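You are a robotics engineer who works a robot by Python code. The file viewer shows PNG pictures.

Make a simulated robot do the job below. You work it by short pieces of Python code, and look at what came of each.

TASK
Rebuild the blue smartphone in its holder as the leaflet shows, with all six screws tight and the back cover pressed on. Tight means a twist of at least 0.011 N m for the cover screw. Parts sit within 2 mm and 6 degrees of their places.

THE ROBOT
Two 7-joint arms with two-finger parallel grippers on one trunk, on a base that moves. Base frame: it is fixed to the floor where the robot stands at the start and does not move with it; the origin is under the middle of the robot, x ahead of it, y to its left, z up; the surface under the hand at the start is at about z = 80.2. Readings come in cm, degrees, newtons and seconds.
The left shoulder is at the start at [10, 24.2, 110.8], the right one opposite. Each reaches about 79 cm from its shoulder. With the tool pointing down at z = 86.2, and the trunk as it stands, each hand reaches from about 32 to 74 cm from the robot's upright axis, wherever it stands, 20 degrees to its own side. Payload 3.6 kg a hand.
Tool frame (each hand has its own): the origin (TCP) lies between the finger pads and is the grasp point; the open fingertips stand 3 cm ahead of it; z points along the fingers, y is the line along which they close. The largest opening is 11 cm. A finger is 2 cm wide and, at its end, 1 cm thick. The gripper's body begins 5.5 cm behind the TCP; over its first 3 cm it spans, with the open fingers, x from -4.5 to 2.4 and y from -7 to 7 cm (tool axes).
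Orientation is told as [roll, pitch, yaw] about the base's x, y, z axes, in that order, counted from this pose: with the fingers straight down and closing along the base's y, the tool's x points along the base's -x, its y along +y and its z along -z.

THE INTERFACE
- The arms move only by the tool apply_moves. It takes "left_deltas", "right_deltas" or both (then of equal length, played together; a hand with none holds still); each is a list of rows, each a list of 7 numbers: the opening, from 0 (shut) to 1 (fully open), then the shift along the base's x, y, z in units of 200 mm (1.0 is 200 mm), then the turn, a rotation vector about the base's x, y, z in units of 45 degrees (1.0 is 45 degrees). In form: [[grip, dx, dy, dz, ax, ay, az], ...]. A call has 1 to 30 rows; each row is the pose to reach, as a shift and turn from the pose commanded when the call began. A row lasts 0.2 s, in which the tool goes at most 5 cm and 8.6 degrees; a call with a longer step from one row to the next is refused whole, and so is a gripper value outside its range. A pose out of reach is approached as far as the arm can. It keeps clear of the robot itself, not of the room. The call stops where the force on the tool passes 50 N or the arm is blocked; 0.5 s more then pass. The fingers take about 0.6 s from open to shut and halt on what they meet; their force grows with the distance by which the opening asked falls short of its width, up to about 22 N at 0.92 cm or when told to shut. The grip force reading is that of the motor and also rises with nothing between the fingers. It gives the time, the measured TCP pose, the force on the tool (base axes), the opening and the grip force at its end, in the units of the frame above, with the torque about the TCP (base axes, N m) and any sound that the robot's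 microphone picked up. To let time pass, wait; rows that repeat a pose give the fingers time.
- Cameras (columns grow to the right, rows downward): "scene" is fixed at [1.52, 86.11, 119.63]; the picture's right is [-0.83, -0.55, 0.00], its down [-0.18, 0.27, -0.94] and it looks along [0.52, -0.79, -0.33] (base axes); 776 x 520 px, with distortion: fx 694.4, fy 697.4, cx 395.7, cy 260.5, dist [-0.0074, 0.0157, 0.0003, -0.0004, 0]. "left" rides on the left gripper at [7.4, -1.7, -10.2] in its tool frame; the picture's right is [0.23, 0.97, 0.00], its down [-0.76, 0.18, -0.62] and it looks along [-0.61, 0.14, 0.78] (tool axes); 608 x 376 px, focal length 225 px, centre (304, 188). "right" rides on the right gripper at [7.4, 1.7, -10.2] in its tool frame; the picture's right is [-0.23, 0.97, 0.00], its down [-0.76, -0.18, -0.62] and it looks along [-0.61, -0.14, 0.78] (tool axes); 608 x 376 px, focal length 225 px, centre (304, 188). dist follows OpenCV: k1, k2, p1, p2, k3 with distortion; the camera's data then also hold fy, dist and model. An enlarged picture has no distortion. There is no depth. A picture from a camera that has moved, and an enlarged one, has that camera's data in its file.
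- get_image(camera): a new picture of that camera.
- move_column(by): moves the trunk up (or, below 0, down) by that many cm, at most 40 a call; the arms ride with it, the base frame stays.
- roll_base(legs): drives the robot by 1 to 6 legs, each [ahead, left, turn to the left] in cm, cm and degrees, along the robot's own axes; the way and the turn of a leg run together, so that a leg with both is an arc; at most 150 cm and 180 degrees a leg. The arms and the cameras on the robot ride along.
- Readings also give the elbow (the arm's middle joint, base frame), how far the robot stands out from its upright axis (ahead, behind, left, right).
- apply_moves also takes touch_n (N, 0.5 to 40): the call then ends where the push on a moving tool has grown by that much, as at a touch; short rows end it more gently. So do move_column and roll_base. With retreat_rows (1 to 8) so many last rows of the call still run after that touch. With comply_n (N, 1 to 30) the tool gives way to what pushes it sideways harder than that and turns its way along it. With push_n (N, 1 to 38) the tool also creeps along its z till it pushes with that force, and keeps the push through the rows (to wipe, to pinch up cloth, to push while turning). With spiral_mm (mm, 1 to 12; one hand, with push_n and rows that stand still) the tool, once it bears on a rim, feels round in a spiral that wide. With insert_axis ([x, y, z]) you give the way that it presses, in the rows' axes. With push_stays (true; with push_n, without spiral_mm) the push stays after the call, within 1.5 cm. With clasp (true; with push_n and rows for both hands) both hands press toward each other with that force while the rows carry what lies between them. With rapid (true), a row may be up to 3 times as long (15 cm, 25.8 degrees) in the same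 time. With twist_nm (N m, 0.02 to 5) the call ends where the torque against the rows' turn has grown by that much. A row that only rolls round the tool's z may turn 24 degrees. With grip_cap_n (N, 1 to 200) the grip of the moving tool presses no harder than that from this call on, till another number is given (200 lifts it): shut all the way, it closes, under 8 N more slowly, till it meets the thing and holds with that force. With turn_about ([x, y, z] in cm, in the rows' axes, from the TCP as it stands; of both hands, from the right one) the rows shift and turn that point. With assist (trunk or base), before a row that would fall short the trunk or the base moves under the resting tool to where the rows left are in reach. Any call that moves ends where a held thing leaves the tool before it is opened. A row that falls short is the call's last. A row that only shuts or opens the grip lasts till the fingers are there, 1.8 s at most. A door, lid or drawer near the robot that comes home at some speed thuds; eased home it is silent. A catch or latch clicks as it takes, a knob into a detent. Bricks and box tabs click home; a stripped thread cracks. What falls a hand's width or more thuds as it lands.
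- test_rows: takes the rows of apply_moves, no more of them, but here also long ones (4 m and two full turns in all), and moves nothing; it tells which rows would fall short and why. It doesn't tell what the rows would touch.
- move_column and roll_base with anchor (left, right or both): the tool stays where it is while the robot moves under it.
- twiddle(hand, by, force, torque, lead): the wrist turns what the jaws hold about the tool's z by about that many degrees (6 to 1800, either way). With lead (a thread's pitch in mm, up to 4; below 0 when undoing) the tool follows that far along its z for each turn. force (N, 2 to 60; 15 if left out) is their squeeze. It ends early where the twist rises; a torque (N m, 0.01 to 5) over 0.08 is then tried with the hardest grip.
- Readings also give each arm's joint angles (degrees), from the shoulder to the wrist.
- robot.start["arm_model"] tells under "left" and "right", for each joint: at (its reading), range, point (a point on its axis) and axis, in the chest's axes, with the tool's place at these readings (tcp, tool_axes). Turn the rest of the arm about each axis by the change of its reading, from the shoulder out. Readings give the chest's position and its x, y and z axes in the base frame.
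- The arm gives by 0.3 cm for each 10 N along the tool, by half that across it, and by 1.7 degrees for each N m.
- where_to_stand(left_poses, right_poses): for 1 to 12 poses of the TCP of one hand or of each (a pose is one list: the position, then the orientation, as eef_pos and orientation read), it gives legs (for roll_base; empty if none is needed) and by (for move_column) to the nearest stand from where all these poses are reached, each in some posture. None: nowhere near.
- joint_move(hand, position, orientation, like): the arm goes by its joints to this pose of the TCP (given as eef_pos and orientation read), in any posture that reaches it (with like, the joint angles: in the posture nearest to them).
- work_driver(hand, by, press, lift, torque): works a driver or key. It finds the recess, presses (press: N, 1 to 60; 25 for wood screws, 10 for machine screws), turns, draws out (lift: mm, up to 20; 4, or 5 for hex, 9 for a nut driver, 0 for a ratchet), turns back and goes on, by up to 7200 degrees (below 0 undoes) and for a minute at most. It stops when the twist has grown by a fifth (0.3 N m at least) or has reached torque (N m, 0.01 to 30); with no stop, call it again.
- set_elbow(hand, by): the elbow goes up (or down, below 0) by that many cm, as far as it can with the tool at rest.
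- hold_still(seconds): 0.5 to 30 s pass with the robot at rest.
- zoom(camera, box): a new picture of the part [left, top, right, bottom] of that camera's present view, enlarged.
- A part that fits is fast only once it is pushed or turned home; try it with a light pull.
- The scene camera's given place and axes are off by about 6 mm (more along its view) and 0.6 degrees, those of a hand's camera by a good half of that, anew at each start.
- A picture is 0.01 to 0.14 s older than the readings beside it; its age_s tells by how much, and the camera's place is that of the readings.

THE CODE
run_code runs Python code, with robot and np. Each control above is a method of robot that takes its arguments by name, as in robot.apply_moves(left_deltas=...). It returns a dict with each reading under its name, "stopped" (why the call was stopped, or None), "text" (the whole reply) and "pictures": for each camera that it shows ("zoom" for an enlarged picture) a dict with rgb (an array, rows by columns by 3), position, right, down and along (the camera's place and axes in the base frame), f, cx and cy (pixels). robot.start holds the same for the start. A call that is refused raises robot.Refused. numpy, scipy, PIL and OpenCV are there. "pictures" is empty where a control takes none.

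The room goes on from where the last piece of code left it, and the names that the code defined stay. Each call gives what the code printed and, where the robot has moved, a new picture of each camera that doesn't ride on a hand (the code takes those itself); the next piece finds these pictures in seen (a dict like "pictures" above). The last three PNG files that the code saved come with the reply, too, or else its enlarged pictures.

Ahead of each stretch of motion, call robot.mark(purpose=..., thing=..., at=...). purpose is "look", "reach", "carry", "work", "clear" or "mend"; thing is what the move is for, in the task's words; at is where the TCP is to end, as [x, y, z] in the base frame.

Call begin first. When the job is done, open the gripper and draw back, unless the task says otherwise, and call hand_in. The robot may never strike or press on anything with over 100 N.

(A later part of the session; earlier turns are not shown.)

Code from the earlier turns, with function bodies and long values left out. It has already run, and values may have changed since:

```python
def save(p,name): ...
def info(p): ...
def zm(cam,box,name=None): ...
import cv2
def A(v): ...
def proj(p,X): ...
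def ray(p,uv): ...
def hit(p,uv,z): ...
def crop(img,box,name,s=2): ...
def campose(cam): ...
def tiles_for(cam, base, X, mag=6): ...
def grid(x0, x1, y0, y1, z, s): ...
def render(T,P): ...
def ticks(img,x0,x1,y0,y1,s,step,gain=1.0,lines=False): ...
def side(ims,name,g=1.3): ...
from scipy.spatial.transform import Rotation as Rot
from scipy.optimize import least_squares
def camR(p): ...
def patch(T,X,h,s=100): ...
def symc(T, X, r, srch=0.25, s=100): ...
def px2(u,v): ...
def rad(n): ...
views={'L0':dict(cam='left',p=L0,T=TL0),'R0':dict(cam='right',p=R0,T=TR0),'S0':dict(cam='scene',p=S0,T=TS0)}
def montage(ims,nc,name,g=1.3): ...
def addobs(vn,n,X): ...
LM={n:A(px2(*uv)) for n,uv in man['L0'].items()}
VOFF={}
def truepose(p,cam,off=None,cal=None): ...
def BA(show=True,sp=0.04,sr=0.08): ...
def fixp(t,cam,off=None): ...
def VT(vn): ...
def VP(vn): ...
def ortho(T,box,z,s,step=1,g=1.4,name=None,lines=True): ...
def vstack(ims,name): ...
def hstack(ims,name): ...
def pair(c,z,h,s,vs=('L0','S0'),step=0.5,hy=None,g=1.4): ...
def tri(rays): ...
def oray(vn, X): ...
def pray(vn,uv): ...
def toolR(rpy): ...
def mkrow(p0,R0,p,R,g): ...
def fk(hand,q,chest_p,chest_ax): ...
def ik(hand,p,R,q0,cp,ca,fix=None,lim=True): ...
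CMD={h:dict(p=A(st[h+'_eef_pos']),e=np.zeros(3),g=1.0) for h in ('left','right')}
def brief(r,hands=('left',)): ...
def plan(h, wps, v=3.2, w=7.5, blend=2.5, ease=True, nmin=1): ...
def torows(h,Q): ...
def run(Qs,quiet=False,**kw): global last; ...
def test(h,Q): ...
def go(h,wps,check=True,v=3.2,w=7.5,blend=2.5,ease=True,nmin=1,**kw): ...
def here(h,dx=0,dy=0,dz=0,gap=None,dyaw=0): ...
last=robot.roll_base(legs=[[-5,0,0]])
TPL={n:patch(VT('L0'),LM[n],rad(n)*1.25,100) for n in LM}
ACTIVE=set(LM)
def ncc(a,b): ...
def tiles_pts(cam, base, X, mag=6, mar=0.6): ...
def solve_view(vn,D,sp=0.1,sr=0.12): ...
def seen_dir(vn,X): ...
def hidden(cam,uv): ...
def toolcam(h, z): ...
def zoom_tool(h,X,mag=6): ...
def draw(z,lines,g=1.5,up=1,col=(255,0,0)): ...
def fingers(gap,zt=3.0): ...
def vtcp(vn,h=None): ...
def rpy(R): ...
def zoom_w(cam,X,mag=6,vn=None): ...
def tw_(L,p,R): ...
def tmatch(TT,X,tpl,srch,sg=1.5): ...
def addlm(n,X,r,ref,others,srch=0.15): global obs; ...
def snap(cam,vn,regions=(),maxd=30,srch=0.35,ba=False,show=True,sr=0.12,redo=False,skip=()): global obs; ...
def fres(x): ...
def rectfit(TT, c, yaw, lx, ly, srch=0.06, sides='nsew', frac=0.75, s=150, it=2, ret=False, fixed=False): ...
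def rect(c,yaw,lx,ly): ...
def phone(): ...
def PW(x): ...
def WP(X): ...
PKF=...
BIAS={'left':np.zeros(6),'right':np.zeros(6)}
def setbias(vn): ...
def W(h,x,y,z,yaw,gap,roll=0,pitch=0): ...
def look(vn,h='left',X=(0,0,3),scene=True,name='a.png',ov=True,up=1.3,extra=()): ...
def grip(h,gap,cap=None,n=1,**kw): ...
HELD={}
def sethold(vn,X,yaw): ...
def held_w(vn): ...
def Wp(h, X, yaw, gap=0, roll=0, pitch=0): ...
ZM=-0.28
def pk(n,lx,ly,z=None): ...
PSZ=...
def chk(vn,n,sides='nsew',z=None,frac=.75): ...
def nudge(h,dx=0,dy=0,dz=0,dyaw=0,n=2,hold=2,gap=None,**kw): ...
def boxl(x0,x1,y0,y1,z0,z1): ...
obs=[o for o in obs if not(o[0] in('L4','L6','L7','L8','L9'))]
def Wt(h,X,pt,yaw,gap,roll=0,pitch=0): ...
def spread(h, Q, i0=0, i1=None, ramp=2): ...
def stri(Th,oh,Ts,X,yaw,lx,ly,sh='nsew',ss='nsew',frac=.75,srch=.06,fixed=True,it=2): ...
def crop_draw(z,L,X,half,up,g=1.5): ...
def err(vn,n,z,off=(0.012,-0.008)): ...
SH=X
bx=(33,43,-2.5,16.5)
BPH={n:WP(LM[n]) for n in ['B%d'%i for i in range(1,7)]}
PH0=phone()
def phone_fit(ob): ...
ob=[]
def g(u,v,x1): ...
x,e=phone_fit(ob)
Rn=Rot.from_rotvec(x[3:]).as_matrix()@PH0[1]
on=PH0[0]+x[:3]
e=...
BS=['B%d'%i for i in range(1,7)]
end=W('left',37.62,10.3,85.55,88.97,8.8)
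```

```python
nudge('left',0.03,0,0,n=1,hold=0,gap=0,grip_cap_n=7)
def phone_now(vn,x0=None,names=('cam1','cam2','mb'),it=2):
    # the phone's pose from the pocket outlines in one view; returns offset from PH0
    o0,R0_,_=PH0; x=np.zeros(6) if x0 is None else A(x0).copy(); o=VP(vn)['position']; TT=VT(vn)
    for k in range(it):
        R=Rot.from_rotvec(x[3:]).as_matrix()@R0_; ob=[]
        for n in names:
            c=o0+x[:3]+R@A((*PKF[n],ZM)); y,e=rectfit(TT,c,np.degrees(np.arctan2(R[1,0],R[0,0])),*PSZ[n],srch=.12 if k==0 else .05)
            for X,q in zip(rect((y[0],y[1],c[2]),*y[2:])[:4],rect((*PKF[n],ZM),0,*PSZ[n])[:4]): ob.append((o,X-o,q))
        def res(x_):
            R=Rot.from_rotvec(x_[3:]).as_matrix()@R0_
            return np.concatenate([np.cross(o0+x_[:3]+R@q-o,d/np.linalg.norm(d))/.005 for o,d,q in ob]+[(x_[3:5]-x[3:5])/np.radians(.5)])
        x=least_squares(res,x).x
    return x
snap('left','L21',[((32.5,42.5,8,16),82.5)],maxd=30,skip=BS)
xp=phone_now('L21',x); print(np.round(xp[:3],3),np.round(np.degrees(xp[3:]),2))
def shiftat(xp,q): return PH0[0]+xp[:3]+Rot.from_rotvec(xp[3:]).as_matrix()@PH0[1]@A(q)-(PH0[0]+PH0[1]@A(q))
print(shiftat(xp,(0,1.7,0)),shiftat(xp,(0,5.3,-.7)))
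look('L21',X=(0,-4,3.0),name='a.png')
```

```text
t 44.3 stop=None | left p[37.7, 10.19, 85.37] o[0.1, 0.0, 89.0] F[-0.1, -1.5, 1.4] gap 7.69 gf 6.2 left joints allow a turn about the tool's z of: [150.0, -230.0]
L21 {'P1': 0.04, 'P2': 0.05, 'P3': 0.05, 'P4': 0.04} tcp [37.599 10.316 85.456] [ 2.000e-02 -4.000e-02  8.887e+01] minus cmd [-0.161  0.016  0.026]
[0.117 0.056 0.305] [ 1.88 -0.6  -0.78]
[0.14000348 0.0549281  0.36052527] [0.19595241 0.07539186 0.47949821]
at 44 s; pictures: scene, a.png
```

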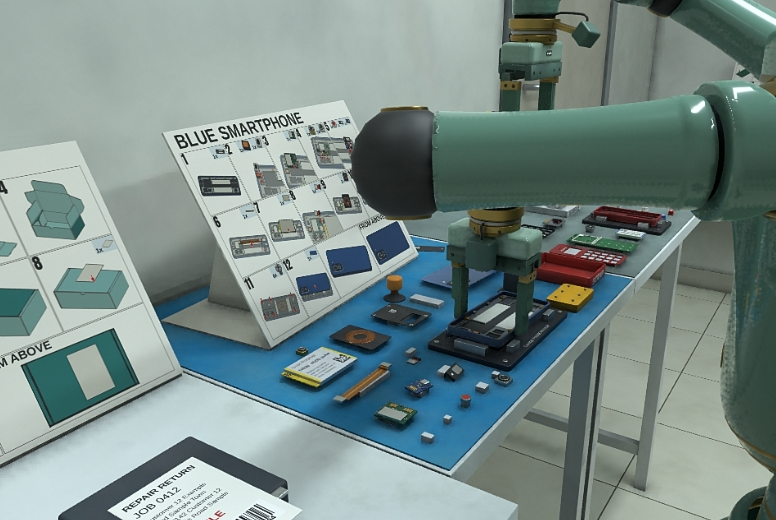

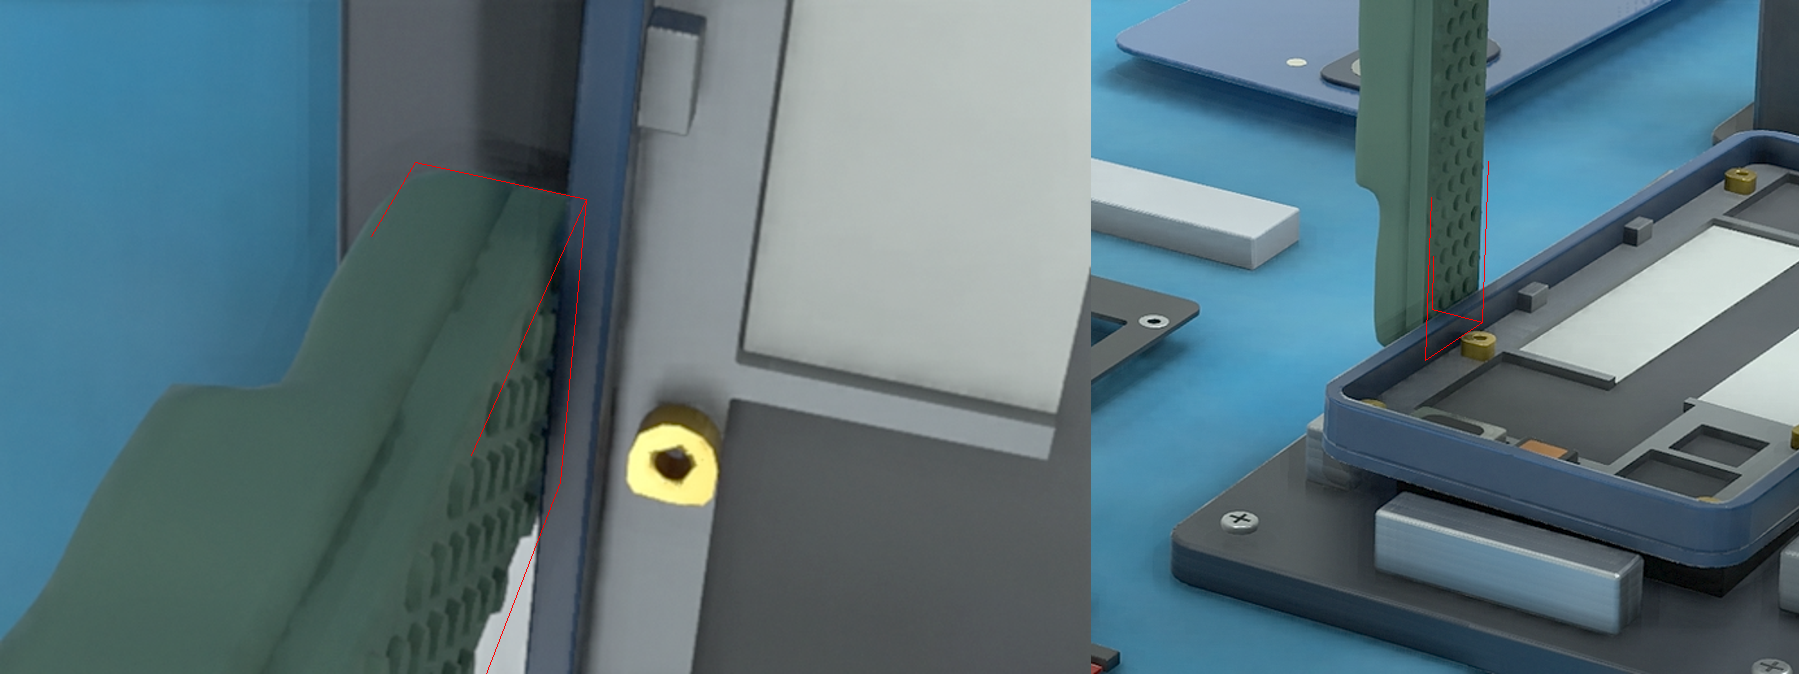

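```python
nudge('left',-0.14,-0.05,0.03,dyaw=0.8,n=2,hold=2); print(last['left_mean force'])
snap('left','L22',[((32.5,42.5,8,16),82.5)],maxd=30,skip=BS)
xp=phone_now('L22',xp*[0,0,1,1,0,0]); print(np.round(xp[:3],3),np.round(np.degrees(xp[3:]),2)); print(shiftat(xp,(0,1.7,0)),shiftat(xp,(0,5.3,-.7)))
ortho(VT('L22'),(32.5,42.5,8,16.5),82.7,70,name='a.png')
```

```text
t 45.2 stop=None | left p[37.71, 10.24, 85.25] o[0.1, 0.2, 89.7] F[-0.8, 0.3, 0.0] gap 7.69 gf 6.9 left joints allow a turn about the tool's z of: [150.0, -230.0]
[-0.31, -0.08, 0.12]
L22 {'P1': 0.02, 'P2': 0.03, 'P3': 0.02, 'P4': 0.01} tcp [37.538 10.312 85.452] [4.000e-02 6.000e-02 8.958e+01] minus cmd [-0.082  0.062 -0.008]
[0.071 0.046 0.312] [ 1.72 -0.59 -0.13]
[0.07447575 0.04485797 0.36349768] [0.08938724 0.06421664 0.47221414]
at 45 s; pictures: scene, a.png
```

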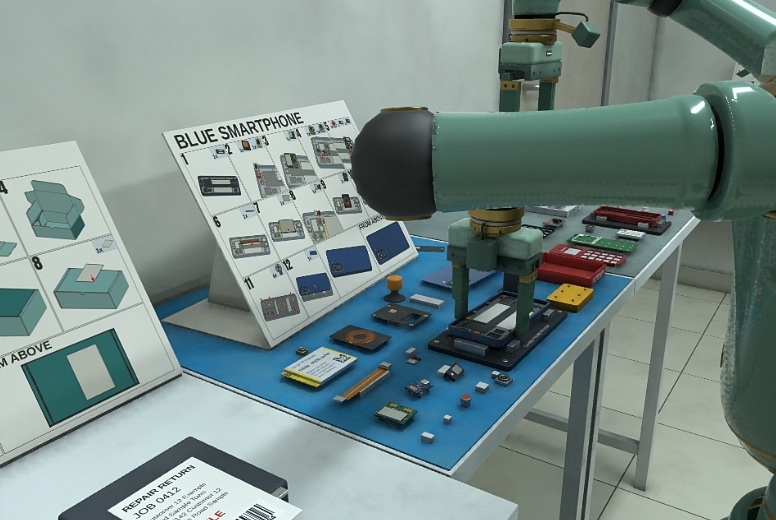

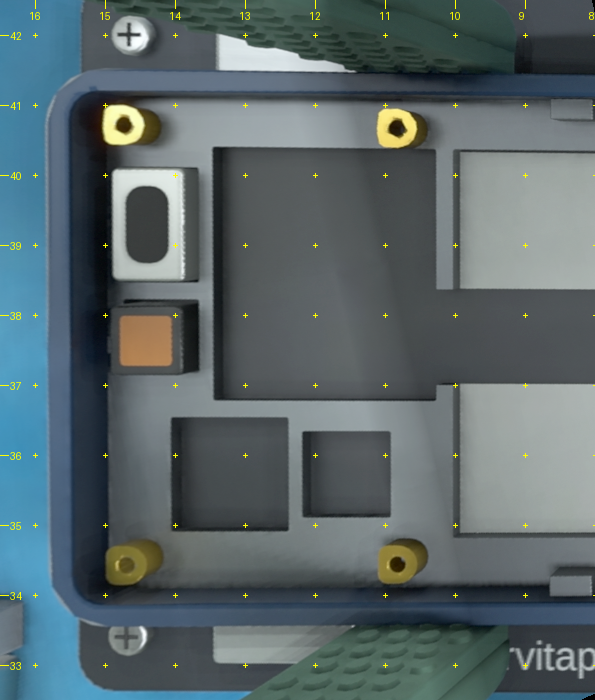

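```python
Q=A([here('left',-0.08,-0.06,0,dyaw=.1),here('left',-0.08,-0.06,0,dyaw=.1)]+[here('left',-0.08,-0.06,-z,dyaw=.1) for z in (0.1,0.22,0.34,0.42,0.42,0.42)])
run({'left':Q}); print(last['left_mean force'])
for n in ('HS1','HS2','HS3','HS4'):
    im=np.full((75,75,3),200,np.uint8); im[:]=60; cv2.circle(im,(37,37),29,(200,200,200),-1); cv2.line(im,(20,37),(54,37),(60,60,60),4); cv2.line(im,(37,20),(37,54),(60,60,60),4); TPL[n]=im if TPL[n].shape[0]==75 else cv2.resize(im,TPL[n].shape[:2])
snap('left','L23',[((32,43,8,17),82)],maxd=30,skip=BS)
xp=phone_now('L23',np.zeros(6)); print(np.round(xp[:3],3),np.round(np.degrees(xp[3:]),2)); print(shiftat(xp,(0,1.7,0)),shiftat(xp,(0,5.3,-.7)))
z=zoom_w('scene',PW((0,5,0))); draw(z,[pk('sens',.71,.71,-0.04),pk('ear',1.6,1.0,-0.04),pk('cam2',1.25,1.25)],up=1.5).save('a.png')
```

```text
t 46.9 stop=None | left p[37.46, 10.19, 85.21] o[-0.1, 0.3, 89.9] F[2.2, -1.1, 0.7] gap 7.69 gf 6.3 left joints allow a turn about the tool's z of: [150.0, -230.0]
[2.44, 0.09, 0.87]
L23 {'P1': 0.03, 'P2': 0.02, 'P3': 0.03, 'P4': 0.05} tcp [37.426 10.214 85.12 ] [-3.000e-02  2.300e-01  8.986e+01] minus cmd [-0.114  0.024  0.08 ]
[-0.024 -0.053  0.017] [-0.   -0.29  0.31]
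[-0.03346575 -0.05317495  0.0165208 ] [-0.04915624 -0.05314737  0.01653391]
at 47 s; pictures: scene, a.png
```

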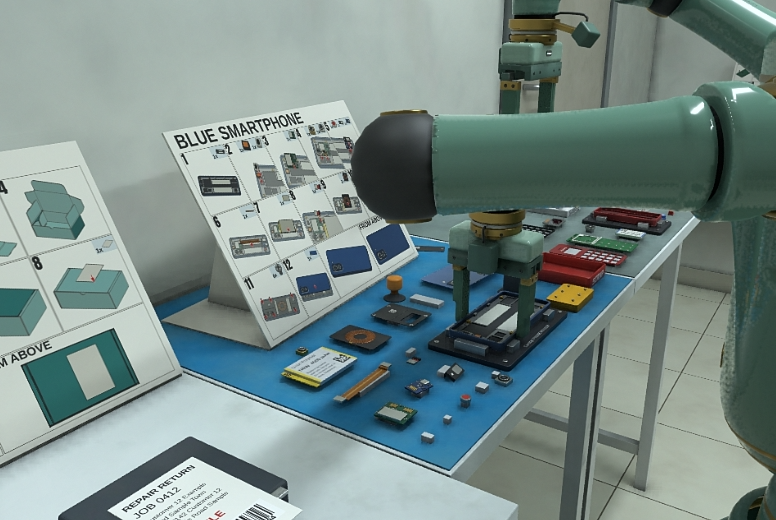

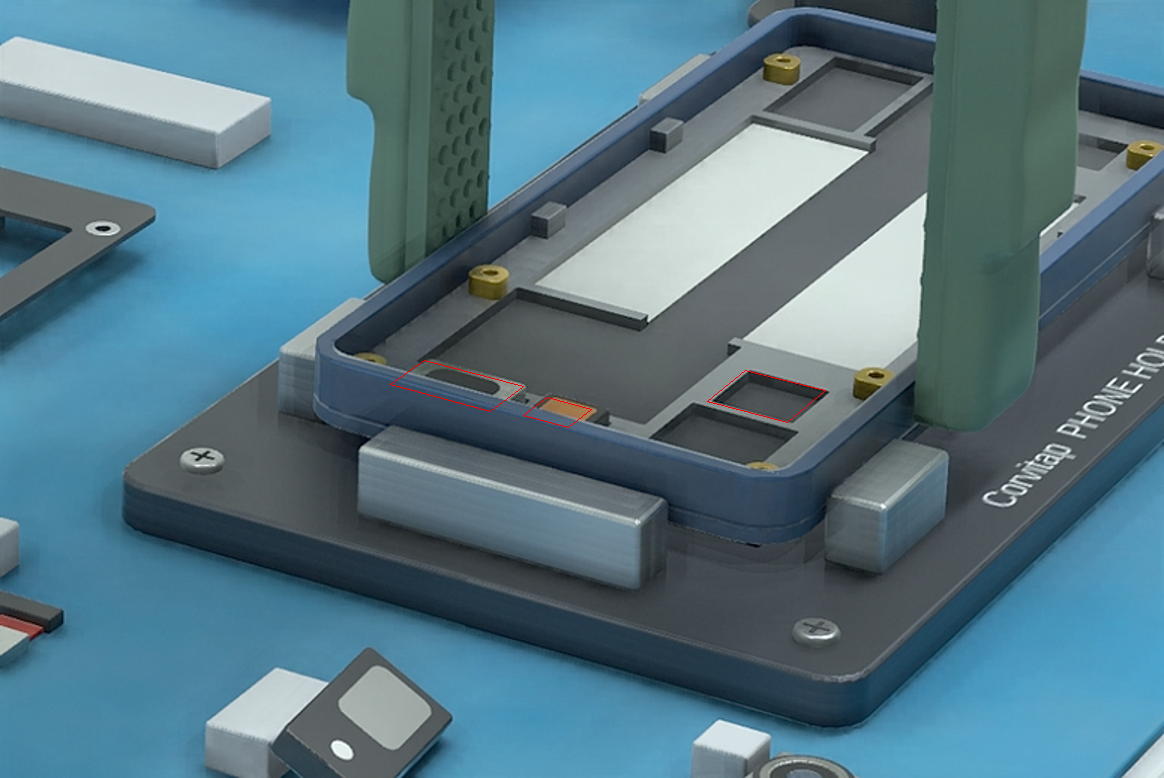

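```python
robot.mark(purpose='clear',thing='phone frame in its holder',at=CMD['left']['p'].tolist())
nudge('left',0.04,0,0.02,gap=8.8,n=1,hold=0)
snap('left','L24',[((32,43,5,17),82)],maxd=30,skip=BS)
snap('right','R3',[((33,44,-4,18),82.5)],maxd=45,skip=BS)
snap('scene','S2',[((31,44,-4,18),82.5)])
xp=phone_now('L24',np.zeros(6)); print(np.round(xp[:3],3),np.round(np.degrees(xp[3:]),2))
for vn,ns in (('L24',('cam1','cam2','mb')),('S2',('cam2','spk')),('S0',('cam2','spk')),('R3',('spk',)),('R1',('spk',))):
    for n in ns:
        x,e=rectfit(VT(vn),PW((*PKF[n],ZM)),phone()[2],*PSZ[n],srch=0.12); print(vn,n,np.round((WP((x[0],x[1],0))[:2]-PKF[n])*10,2),np.round(x[2:],3))
ortho(VT('L24'),(32,43,5,17),PW((0,0,-.04))[2],90,name='a.png')
print(LM['HS1'],LM['HS2'])
```

```text
t 47.6 stop=None | left p[37.55, 10.22, 85.02] o[0.0, 0.3, 89.9] F[-0.5, 0.2, 0.0] gap 8.8 gf 0.1 left joints allow a turn about the tool's z of: [150.0, -230.0]
L24 {'P1': 0.02, 'P2': 0.02, 'P3': 0.04, 'P4': 0.02} tcp [37.405 10.324 85.051] [-5.000e-02  2.400e-01  8.976e+01] minus cmd [-0.175  0.134 -0.009]
R3 {'P1': 0.03, 'P2': 0.02, 'P3': 0.05, 'P4': 0.03, 'S2': 0.05, 'S3': 0.02, 'flash': 0.07, 'lens1': 0.05, 'lens2': 0.04} tcp [ 42.1   -8.15 106.71] [ 0.14 -0.06 -0.11] minus cmd [ 0.21  0.13 -0.25]
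[-0.021 -0.027 -0.051] [0.04 0.   0.03]
L24 cam1 [-0.1  -0.65] [-0.189  1.646  1.646]
L24 cam2 [-0.09 -0.59] [-0.18   1.247  1.248]
L24 mb [-0.22 -0.61] [-0.131  3.641  3.14 ]
S2 cam2 [-0.51 -0.03] [-0.078  1.254  1.242]
S2 spk [-0.52  0.18] [-0.164  1.557  2.749]
S0 cam2 [-0.14  0.35] [-0.027  1.256  1.247]
S0 spk [-0.07  0.34] [-0.169  1.559  2.753]
R3 spk [-0.29 -0.34] [-0.198  1.554  2.751]
R1 spk [ 0.03 -0.01] [-0.186  1.554  2.748]
[42.30744995 16.0398494  81.18395767] [32.7160454  16.08034392 81.18535936]
at 48 s; pictures: scene, a.png
```

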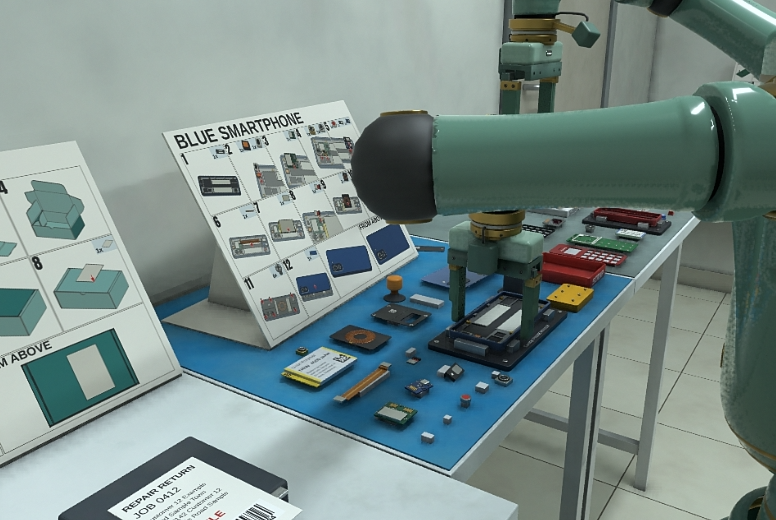

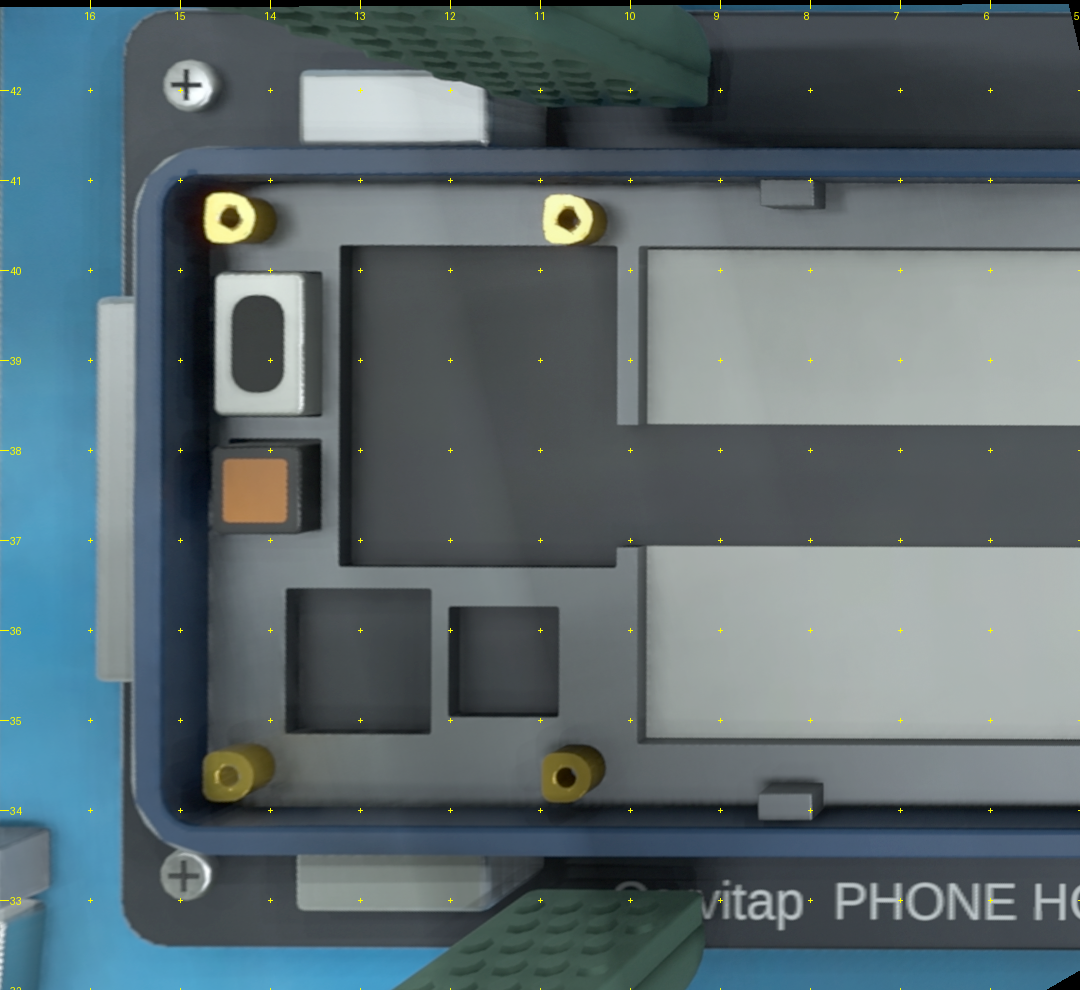

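```python
for n in BS: LM[n]=LM[n]+[-0.037,-0.035,0]
PH0=phone()
def sample(TT,P):
    sh=P.shape[:-1]; Q=P.reshape(-1,P.shape[-2],3); 
    out=np.zeros(Q.shape[:2]+(3,),np.float32); wt=np.zeros(Q.shape[:2],np.float32)
    for t in TT:
        uv=proj(t,Q).astype(np.float32); h,w=t['rgb'].shape[:2]
        m=np.clip(np.minimum(np.minimum(uv[...,0],w-1-uv[...,0]),np.minimum(uv[...,1],h-1-uv[...,1]))-1,0,30)
        if m.max()<=0: continue
        im=cv2.remap(cv2.GaussianBlur(np.asarray(t['rgb']).astype(np.float32),(0,0),.7),uv[...,0],uv[...,1],cv2.INTER_LINEAR)
        out+=im*m[...,None]; wt+=m
    return (out/np.maximum(wt,1e-6)[...,None]).reshape(sh+(3,)),(wt>0).reshape(sh)
def segs_rect(c,lx,ly,z,sides='nsew',mar=.12):
    x,y=c; S=[]
    if 'n' in sides: S.append((A((x+lx/2,y-ly/2+mar,z)),A((x+lx/2,y+ly/2-mar,z)),A((1.,0,0))))
    if 's' in sides: S.append((A((x-lx/2,y-ly/2+mar,z)),A((x-lx/2,y+ly/2-mar,z)),A((-1.,0,0))))
    if 'w' in sides: S.append((A((x-lx/2+mar,y+ly/2,z)),A((x+lx/2-mar,y+ly/2,z)),A((0,1.,0))))
    if 'e' in sides: S.append((A((x-lx/2+mar,y-ly/2,z)),A((x+lx/2-mar,y-ly/2,z)),A((0,-1.,0))))
    return S
SEG={n:segs_rect(PKF[n],*PSZ[n],ZM) for n in ('cam1','cam2','motor','spk')}
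SEG['mb']=segs_rect(PKF['mb'],*PSZ['mb'],ZM,'nsw')+[(A((0.85,1.73,ZM)),A((2.7,1.73,ZM)),A((0,-1.,0)))]
SEG['cb']=segs_rect(PKF['cb'],*PSZ['cb'],ZM,'nse')
def occluded(o,X,boxes):
    # boxes: (p,R,lo,hi)
    m=np.zeros(len(X),bool)
    for p,R,lo,hi in boxes:
        a=R.T@(o-p); b=(X-p)@R; d=b-a; d=np.where(np.abs(d)<1e-9,1e-9,d)
        t0=(A(lo)-a)/d; t1=(A(hi)-a)/d; tn=np.minimum(t0,t1).max(1); tf=np.maximum(t0,t1).min(1)
        m|=(tn<tf)&(tn<1)&(tf>0)
    return m
def handboxes(vn,h):
    p,R=vtcp(vn); g=views[vn]['st'][h+'_finger_gap']/2; B=[]
    for s in (1,-1):
        for th,z0,z1 in ((1.2,0.3,3.1),(1.7,-5.5,0.6)):
            ys=sorted((s*(g-.08),s*(g+th))); B.append((p,R,(-1.15,ys[0],z0),(1.15,ys[1],z1)))
    B.append((p,R,(-2.3,-5.8,-10),(2.3,5.8,-5.4)))
    if h in HELD and 'box' in HELD[h]: B.append((p,R,HELD[h]['pt']+HELD[h]['box'][0],HELD[h]['pt']+HELD[h]['box'][1]))
    return B
def reg(vn,names=None,w0=.09,show=True,lmw=2.0):
    # refine the view on the phone's own pocket edges (bright outside, dark inside)
    v=views[vn]; h=v['cam']; o_,Rp,_=phone(); names=names or list(SEG)
    P=[];N=[];Tn=[]
    for n in names:
        for a,b,nn in SEG[n]:
            k=max(2,int(np.linalg.norm(b-a)/.12)); t=(b-a)/np.linalg.norm(b-a)
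            for u in np.linspace(0,1,k): P.append(o_+Rp@(a+(b-a)*u)); N.append(Rp@nn); Tn.append(Rp@t)
    P=A(P);N=A(N);Tn=A(Tn)
    D={n:d for vv,n,d in obs if vv==vn}; XL=A([LM[n] for n in D]).reshape(-1,3); dl=A([D[n] for n in D]).reshape(-1,3)
    for w in (w0,.035):
        TT=VT(vn); o=VP(vn)['position']; tt=np.arange(-w,w+1e-6,.004)
        G=P[:,None,None]+Tn[:,None,None]*np.linspace(-.04,.04,5)[None,:,None,None]+N[:,None,None]*tt[None,None,:,None]
        V,ok=sample(TT,G); V=np.sqrt(V.mean(1).mean(-1)+5); ok=ok.all((1,2))&~occluded(o,P,handboxes(vn,h))
        g=np.gradient(V,axis=1); E=[]
        for i in np.where(ok)[0]:
            j=g[i].argmax()
            if 1<j<len(tt)-2 and g[i,j]>0.12:
                lo,hi=max(j-5,0),min(j+6,len(tt)); ww=np.maximum(g[i,lo:hi]-.7*g[i,j],0)
                E.append((i,seen_dir(vn,P[i]+N[i]*(ww*tt[lo:hi]).sum()/ww.sum())))
        if len(E)<8: print('reg: few edges',len(E)); return
        ii=A([e[0] for e in E]).astype(int); dd=A([e[1] for e in E])
        def res(x,det=False):
            o,R=truepose(v['p'],h,x); d=dd@R.T; Q=o+d*((P[ii,2]-o[2])/d[:,2])[:,None]; e=((Q-P[ii])*N[ii]).sum(1)
            if det: return e
            e=e/.012; e=e/np.sqrt(np.sqrt(1+(e/.7)**2))
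            w_=(XL-o)@R; el=np.cross(w_,dl)/(lmw*(0.008+np.linalg.norm(w_,axis=1)[:,None]*.0003))
            return np.concatenate([e,el.ravel(),x[:3]/.12,x[3:]/np.radians(.12)])
        VOFF[vn]=least_squares(res,VOFF[vn],x_scale=[.1,.1,.1,.002,.002,.002]).x
    e=res(VOFF[vn],True); p_,R_=vtcp(vn)
    if show: print(vn,'edges',len(e),'med mm %.3f'%(10*np.median(np.abs(e))),'tcp',np.round(p_,3),np.round(rpy(R_),2),'minus cmd',np.round(p_-v['cmd'][h][0],3))
reg('L24')
for n,z,l,fr in (('sens',-.04,(.71,.71),.75),('ear',-.04,(1.083,.587),.45)):
    x,e=rectfit(VT('L24'),PW((*PKF[n],z)),0,*l,frac=fr,srch=.08); print(n,np.round(WP((x[0],x[1],0))[:2]-PKF[n],3),np.round(x[2:],3))
BIAS['left']=A([0.10,-0.06,-0.2,0.1,0.05,0.0])
end=Wt('left',SH+[0,0,0.5],(-0.35,-0.02,2.88),91.94,3.5)
robot.mark(purpose='reach',thing='main board (step 3)',at=(end[:3]-[0,0,.5]).tolist())
go('left',[here('left',dz=3.3),np.r_[end[:3]+[0,0,3],end[3:]],end],blend=1.8)
snap('left','L25',[((35,39.5,31,35),81.2)],maxd=25,skip=BS)
x,e=rectfit(VT('L25'),SH,1.9,2.8,1.5); print(x,e,SH)
look('L25',X=(-.3,0,3.3),extra=[rect(SH,1.94,2.8,1.5)])
```

```text
L24 edges 166 med mm 0.014 tcp [37.393 10.317 85.095] [-1.000e-02  2.300e-01  8.976e+01] minus cmd [-0.187  0.127  0.035]
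sens [-0.037  0.023] [-0.162  0.712  0.717]
ear [-0.001 -0.004] [-0.303  1.074  0.581]
t 50.5 stop=None | left p[37.32, 33.39, 84.4] o[0.3, 0.1, 91.9] F[0.6, 0.2, 0.3] gap 5.48 gf 0.0 left joints allow a turn about the tool's z of: [110.0, -240.0]
L25 {'batN': 0.22, 'cbA': 0.1, 'mbA': 0.72, 'mbB': 0.91, 'motor': 0.14, 'usb': 0.26} tcp [37.412 33.398 84.44 ] [4.400e-01 4.000e-02 9.169e+01] minus cmd [-0.046  0.089 -0.051]
[37.34951509 33.71330062  1.79458155  2.87002422  1.5002189 ] 0.0008184273092408656 [37.36653254 33.71870057 81.31071001]
at 51 s; pictures: scene, a.png
```

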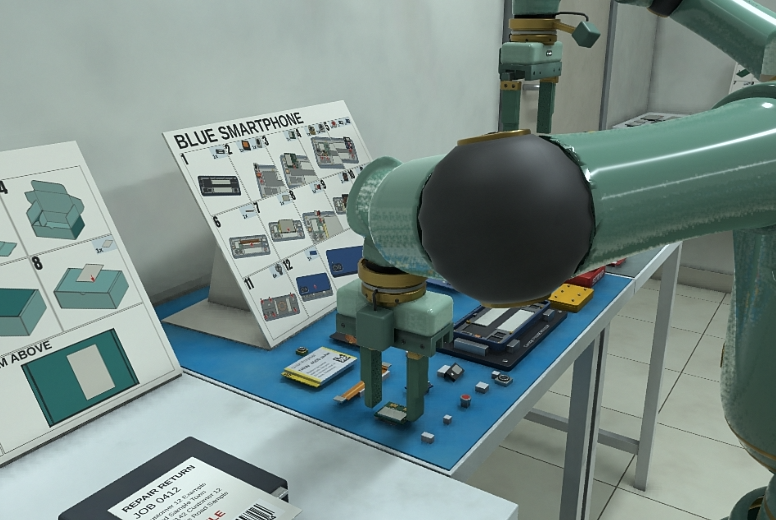

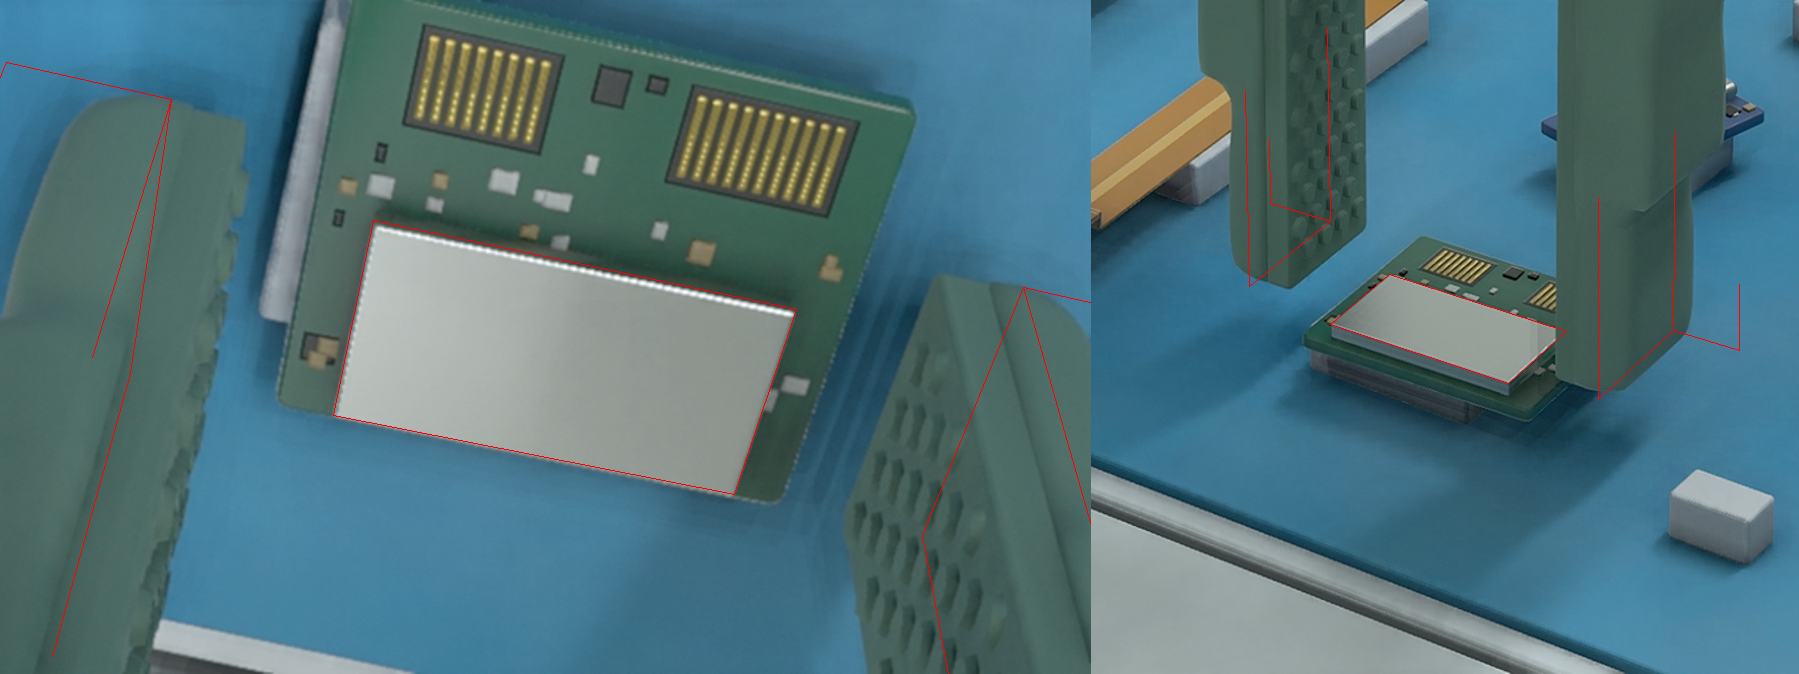

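```python
r=robot.get_image(camera='left'); print(r.keys(), r['text'][:300])
last=dict(last); last['left_finger_gap']=3.52
snap('left','L25',[((35,39.5,31,35),81.2)],maxd=25,skip=BS)
x,e=rectfit(VT('L25'),SH,1.9,2.8,1.5); print(x,e,SH)
p,R=vtcp('L25'); print(R.T@(A([x[0],x[1],SH[2]])-p))
look('L25',X=(-.3,0,3.3),extra=[rect(SH,1.94,2.8,1.5)])
```

```text
dict_keys(['stopped', 'text', 'taken', 'pictures']) taken
L25 {'batN': 0.03, 'cbA': 0.07, 'mbA': 0.03, 'mbB': 0.02, 'motor': 0.05, 'usb': 0.28} tcp [37.439 33.354 84.536] [-2.00e-02 -1.20e-01  9.18e+01] minus cmd [-0.019  0.046  0.045]
[37.35915934 33.73878539  1.88564931  2.7897863   1.49813491] 0.002070276606951027 [37.36653254 33.71870057 81.31071001]
[-0.37998988  0.06893073  3.22596783]
at 51 s; pictures: a.png
```

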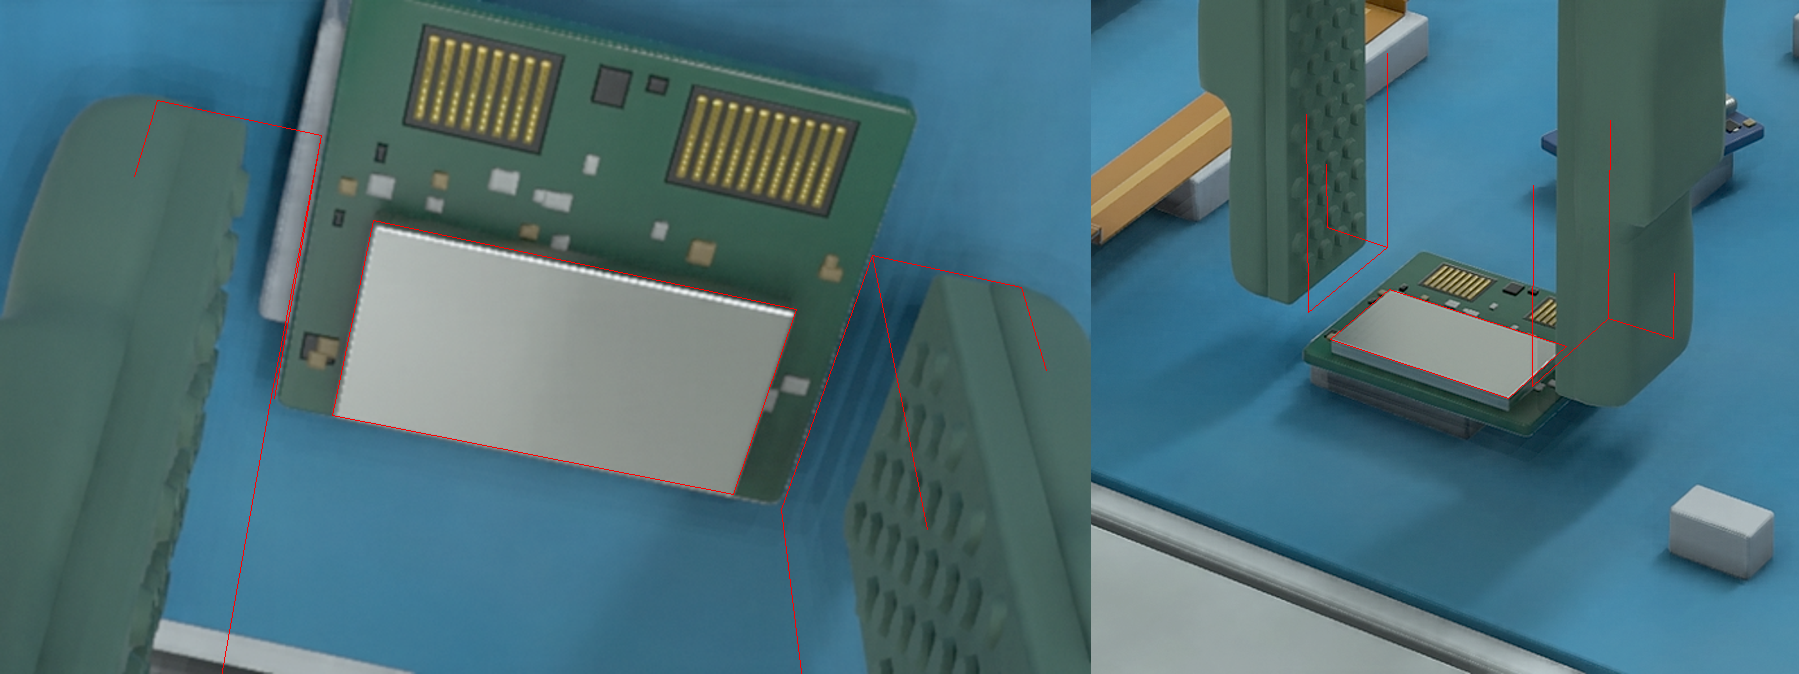

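```python
ACTIVE.discard('usb'); ACTIVE-=set(BS)
def togo(vn,X,pt):
    p,R=vtcp(vn); d=A(X)-(p+R@A(pt)); print('in tool',np.round(R.T@(A(X)-p),3),'to go',np.round(d,3)); return d
SH=A([x[0],x[1],SH[2]])
d=togo('L25',SH,(-0.35,-0.015,2.88))
nudge('left',*d,dyaw=.1,n=2,hold=2,gap=3.3)
snap('left','L26',[((35,39.5,31,35),81.2)],maxd=25)
x,e=rectfit(VT('L26'),SH,1.9,2.8,1.5); print(x,e,SH); d=togo('L26',(x[0],x[1],SH[2]),(-0.35,-0.015,2.88))
look('L26',X=(-.3,0,3.0),extra=[rect(SH,1.94,2.8,1.5)])
```

```text
in tool [-0.38   0.069  3.226] to go [-0.085  0.028 -0.346]
t 53.0 stop=None | left p[37.35, 33.47, 84.05] o[0.1, 0.4, 91.9] F[-0.7, -0.1, -0.6] gap 3.58 gf 6.7 left joints allow a turn about the tool's z of: [110.0, -240.0]
L26 {'batN': 0.05, 'cbA': 0.03, 'motor': 0.05} tcp [37.276 33.459 84.211] [-0.1   0.38 91.78] minus cmd [-0.098  0.123  0.066]
[37.35871448 33.75286898  1.80920895  2.8         1.51625069] 0.0036024703479394793 [37.35915934 33.73878539 81.31071001]
in tool [-0.31  -0.087  2.899] to go [ 0.073 -0.038 -0.018]
at 53 s; pictures: scene, a.png
```

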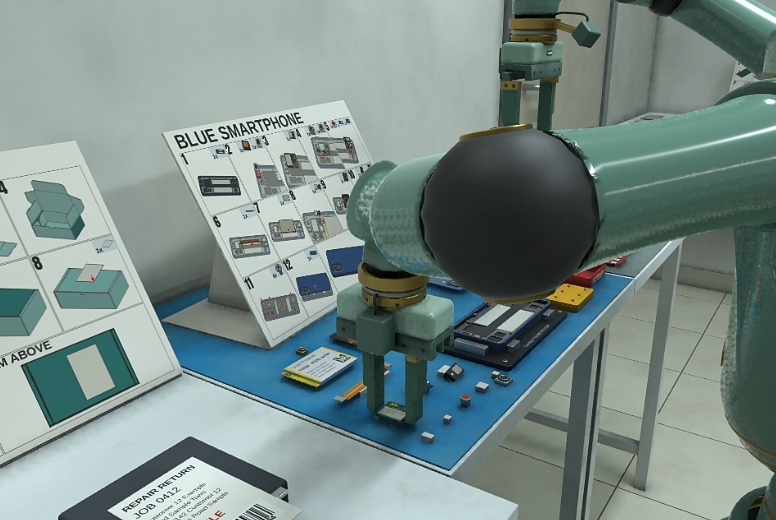

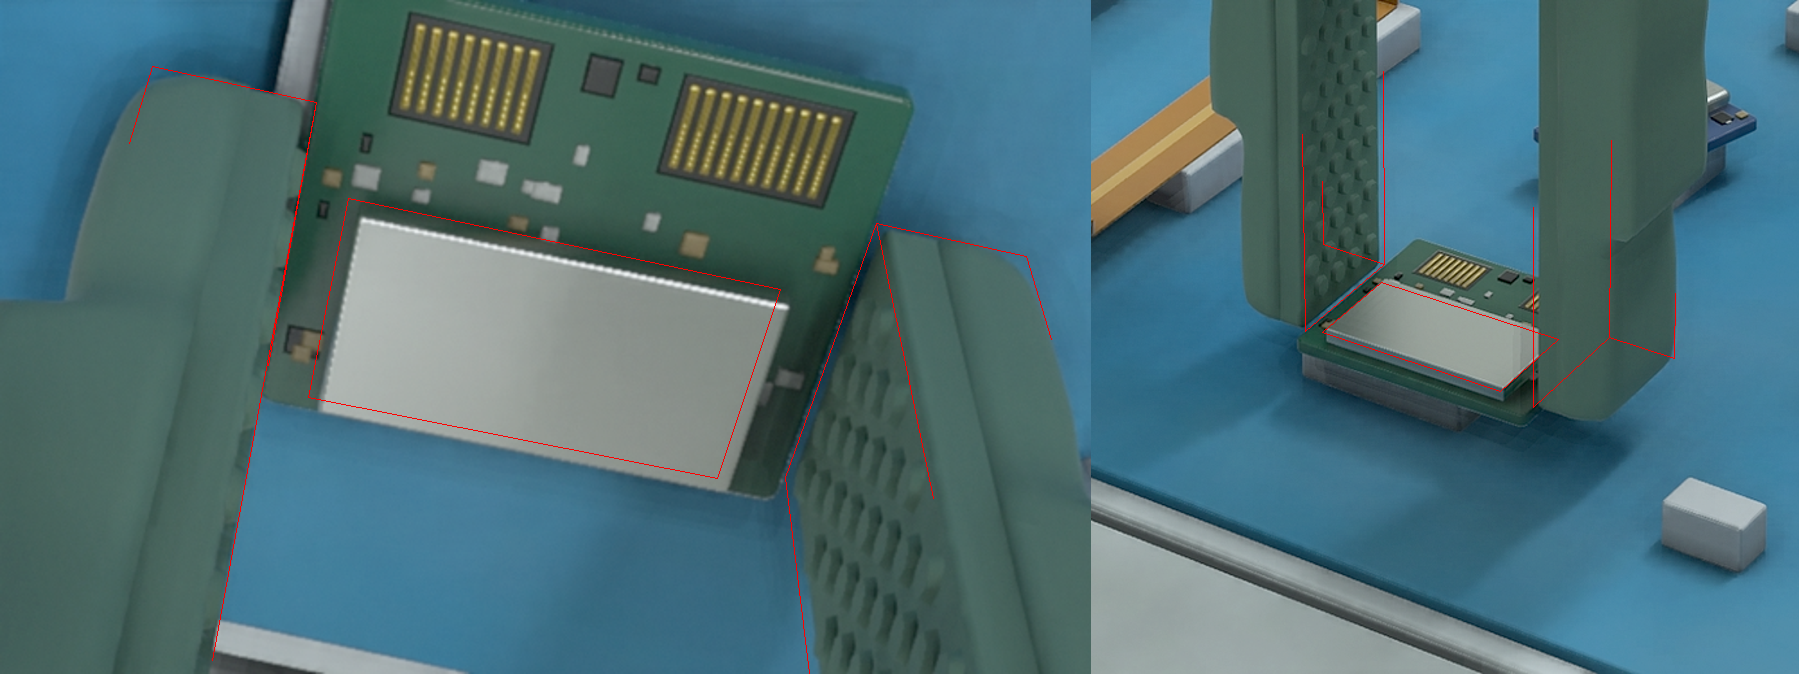

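```python
def stm(Th,oh,Ts,X,tpl,srch=.25,it=2):
    X=A(X).copy(); os_=VP('S0')['position']
    for k in range(it):
        a,qa=tmatch(Th,X,tpl,srch); b,qb=tmatch(Ts,X,tpl,srch*1.6,2.5)
        Y,e=tri([(oh,a-oh),(os_,b-os_)]); X=oh+(a-oh)*(Y[2]-oh[2])/(a[2]-oh[2]); srch=.12
    return X,round(qa,2),round(qb,2),e
zs=zoom_w('scene',SH); oh=VP('L26')['position']
for n in ('mbA','mbB'):
    X,qa,qb,e=stm(VT('L26'),oh,[zs],LM[n]+[-.07,.08,0.03],TPL[n]); print(n,np.round(X-LM[n],3),qa,qb,e)
X,ya,yb,e=stri(VT('L26'),oh,[zs],SH+[-.07,.08,0.04],1.9,2.8,1.5,'nsew','nwe',srch=.08,it=3); print(np.round(X-SH,3),ya,yb,e)
p,R=vtcp('L26'); print(R.T@(X-p))
a=crop_draw(zs,[],X,(150,100),3); b=crop_draw(zs,tw_(fingers(3.58+.16),p,R)+[rect(X,ya,2.8,1.5)],X,(150,100),3)
hstack([a,b],'a.png')
```

```text
mbA [-0.08   0.04   0.112] 0.93 0.78 [0.006, 0.006]
mbB [-0.078  0.035  0.115] 0.79 0.21 [0.007, 0.007]
[-0.082  0.032  0.102] 1.680152059748189 2.2273911589518645 [0.006, 0.006]
[-0.32968227 -0.00612286  2.79689628]
at 53 s; pictures: a.png
```

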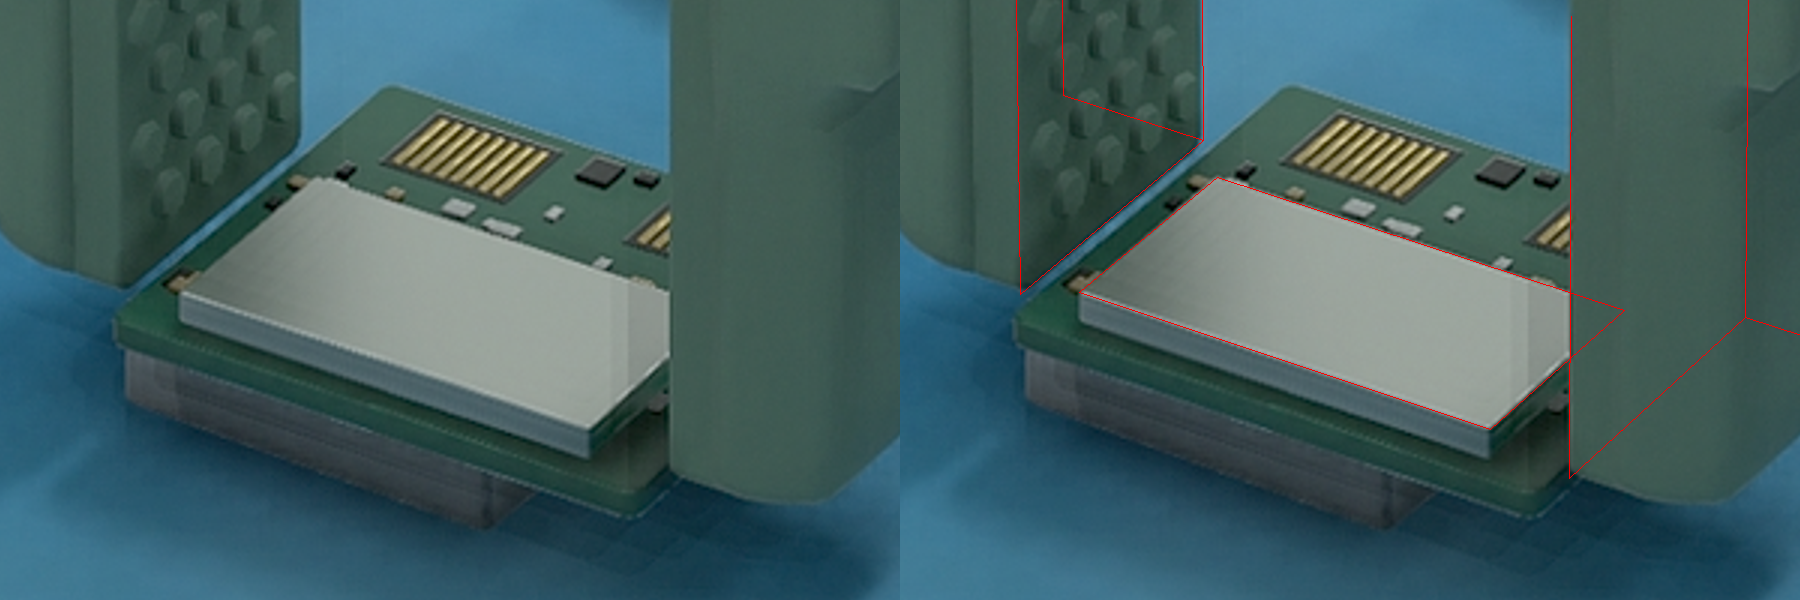

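```python
robot.mark(purpose='mend',thing='main board (step 3)',at=CMD['left']['p'].tolist())
grip('left',4.0); grip('left',0,5)
snap('left','L27',[((35,39.5,31,35),81.2)],maxd=25,skip=['mbA','mbB'])
zs=zoom_w('scene',SH); oh=VP('L27')['position']
for n in ('mbA','mbB'):
    X,qa,qb,e=stm(VT('L27'),oh,[zs],LM[n]+[-.07,.04,0.0],TPL[n]); print(n,np.round(X-LM[n],3),qa,qb,e)
X,ya,yb,e=stri(VT('L27'),oh,[zs],SH+[-.07,.04,0.0],1.9,2.8,1.5,'nsew','nwe',srch=.08,it=3); print(np.round(X-SH,3),ya,yb,e)
p,R=vtcp('L27'); print(R.T@(X-p))
a=crop_draw(zs,[],X,(150,100),3); b=crop_draw(zs,tw_(fingers(last['left_finger_gap']+.16),p,R)+[rect(X,ya,2.8,1.5)],X,(150,100),3)
hstack([a,b],'a.png')
```

```text
t 53.6 stop=None | left p[37.37, 33.44, 84.04] o[0.2, 0.4, 91.9] F[0.9, -0.1, 0.4] gap 3.97 gf 0.1 left joints allow a turn about the tool's z of: [110.0, -240.0]
t 54.8 stop=None | left p[37.45, 33.48, 84.05] o[0.2, 0.5, 91.9] F[-0.9, 0.7, 1.2] gap 2.76 gf 6.1 left joints allow a turn about the tool's z of: [110.0, -240.0]
L27 {'batN': 0.04, 'cbA': 0.03, 'motor': 0.03} tcp [37.359 33.407 84.191] [2.000e-02 4.200e-01 9.185e+01] minus cmd [-0.014  0.071  0.047]
mbA [-0.008  0.032 -0.001] 0.9 0.75 [0.006, 0.006]
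mbB [ 0.02  -0.027  0.134] 0.76 0.19 [0.066, 0.066]
[-0.089  0.016  0.022] 1.567042562908865 1.8114449441533331 [0.039, 0.039]
[-0.37172971  0.07642372  2.85642108]
at 55 s; pictures: scene, a.png
```

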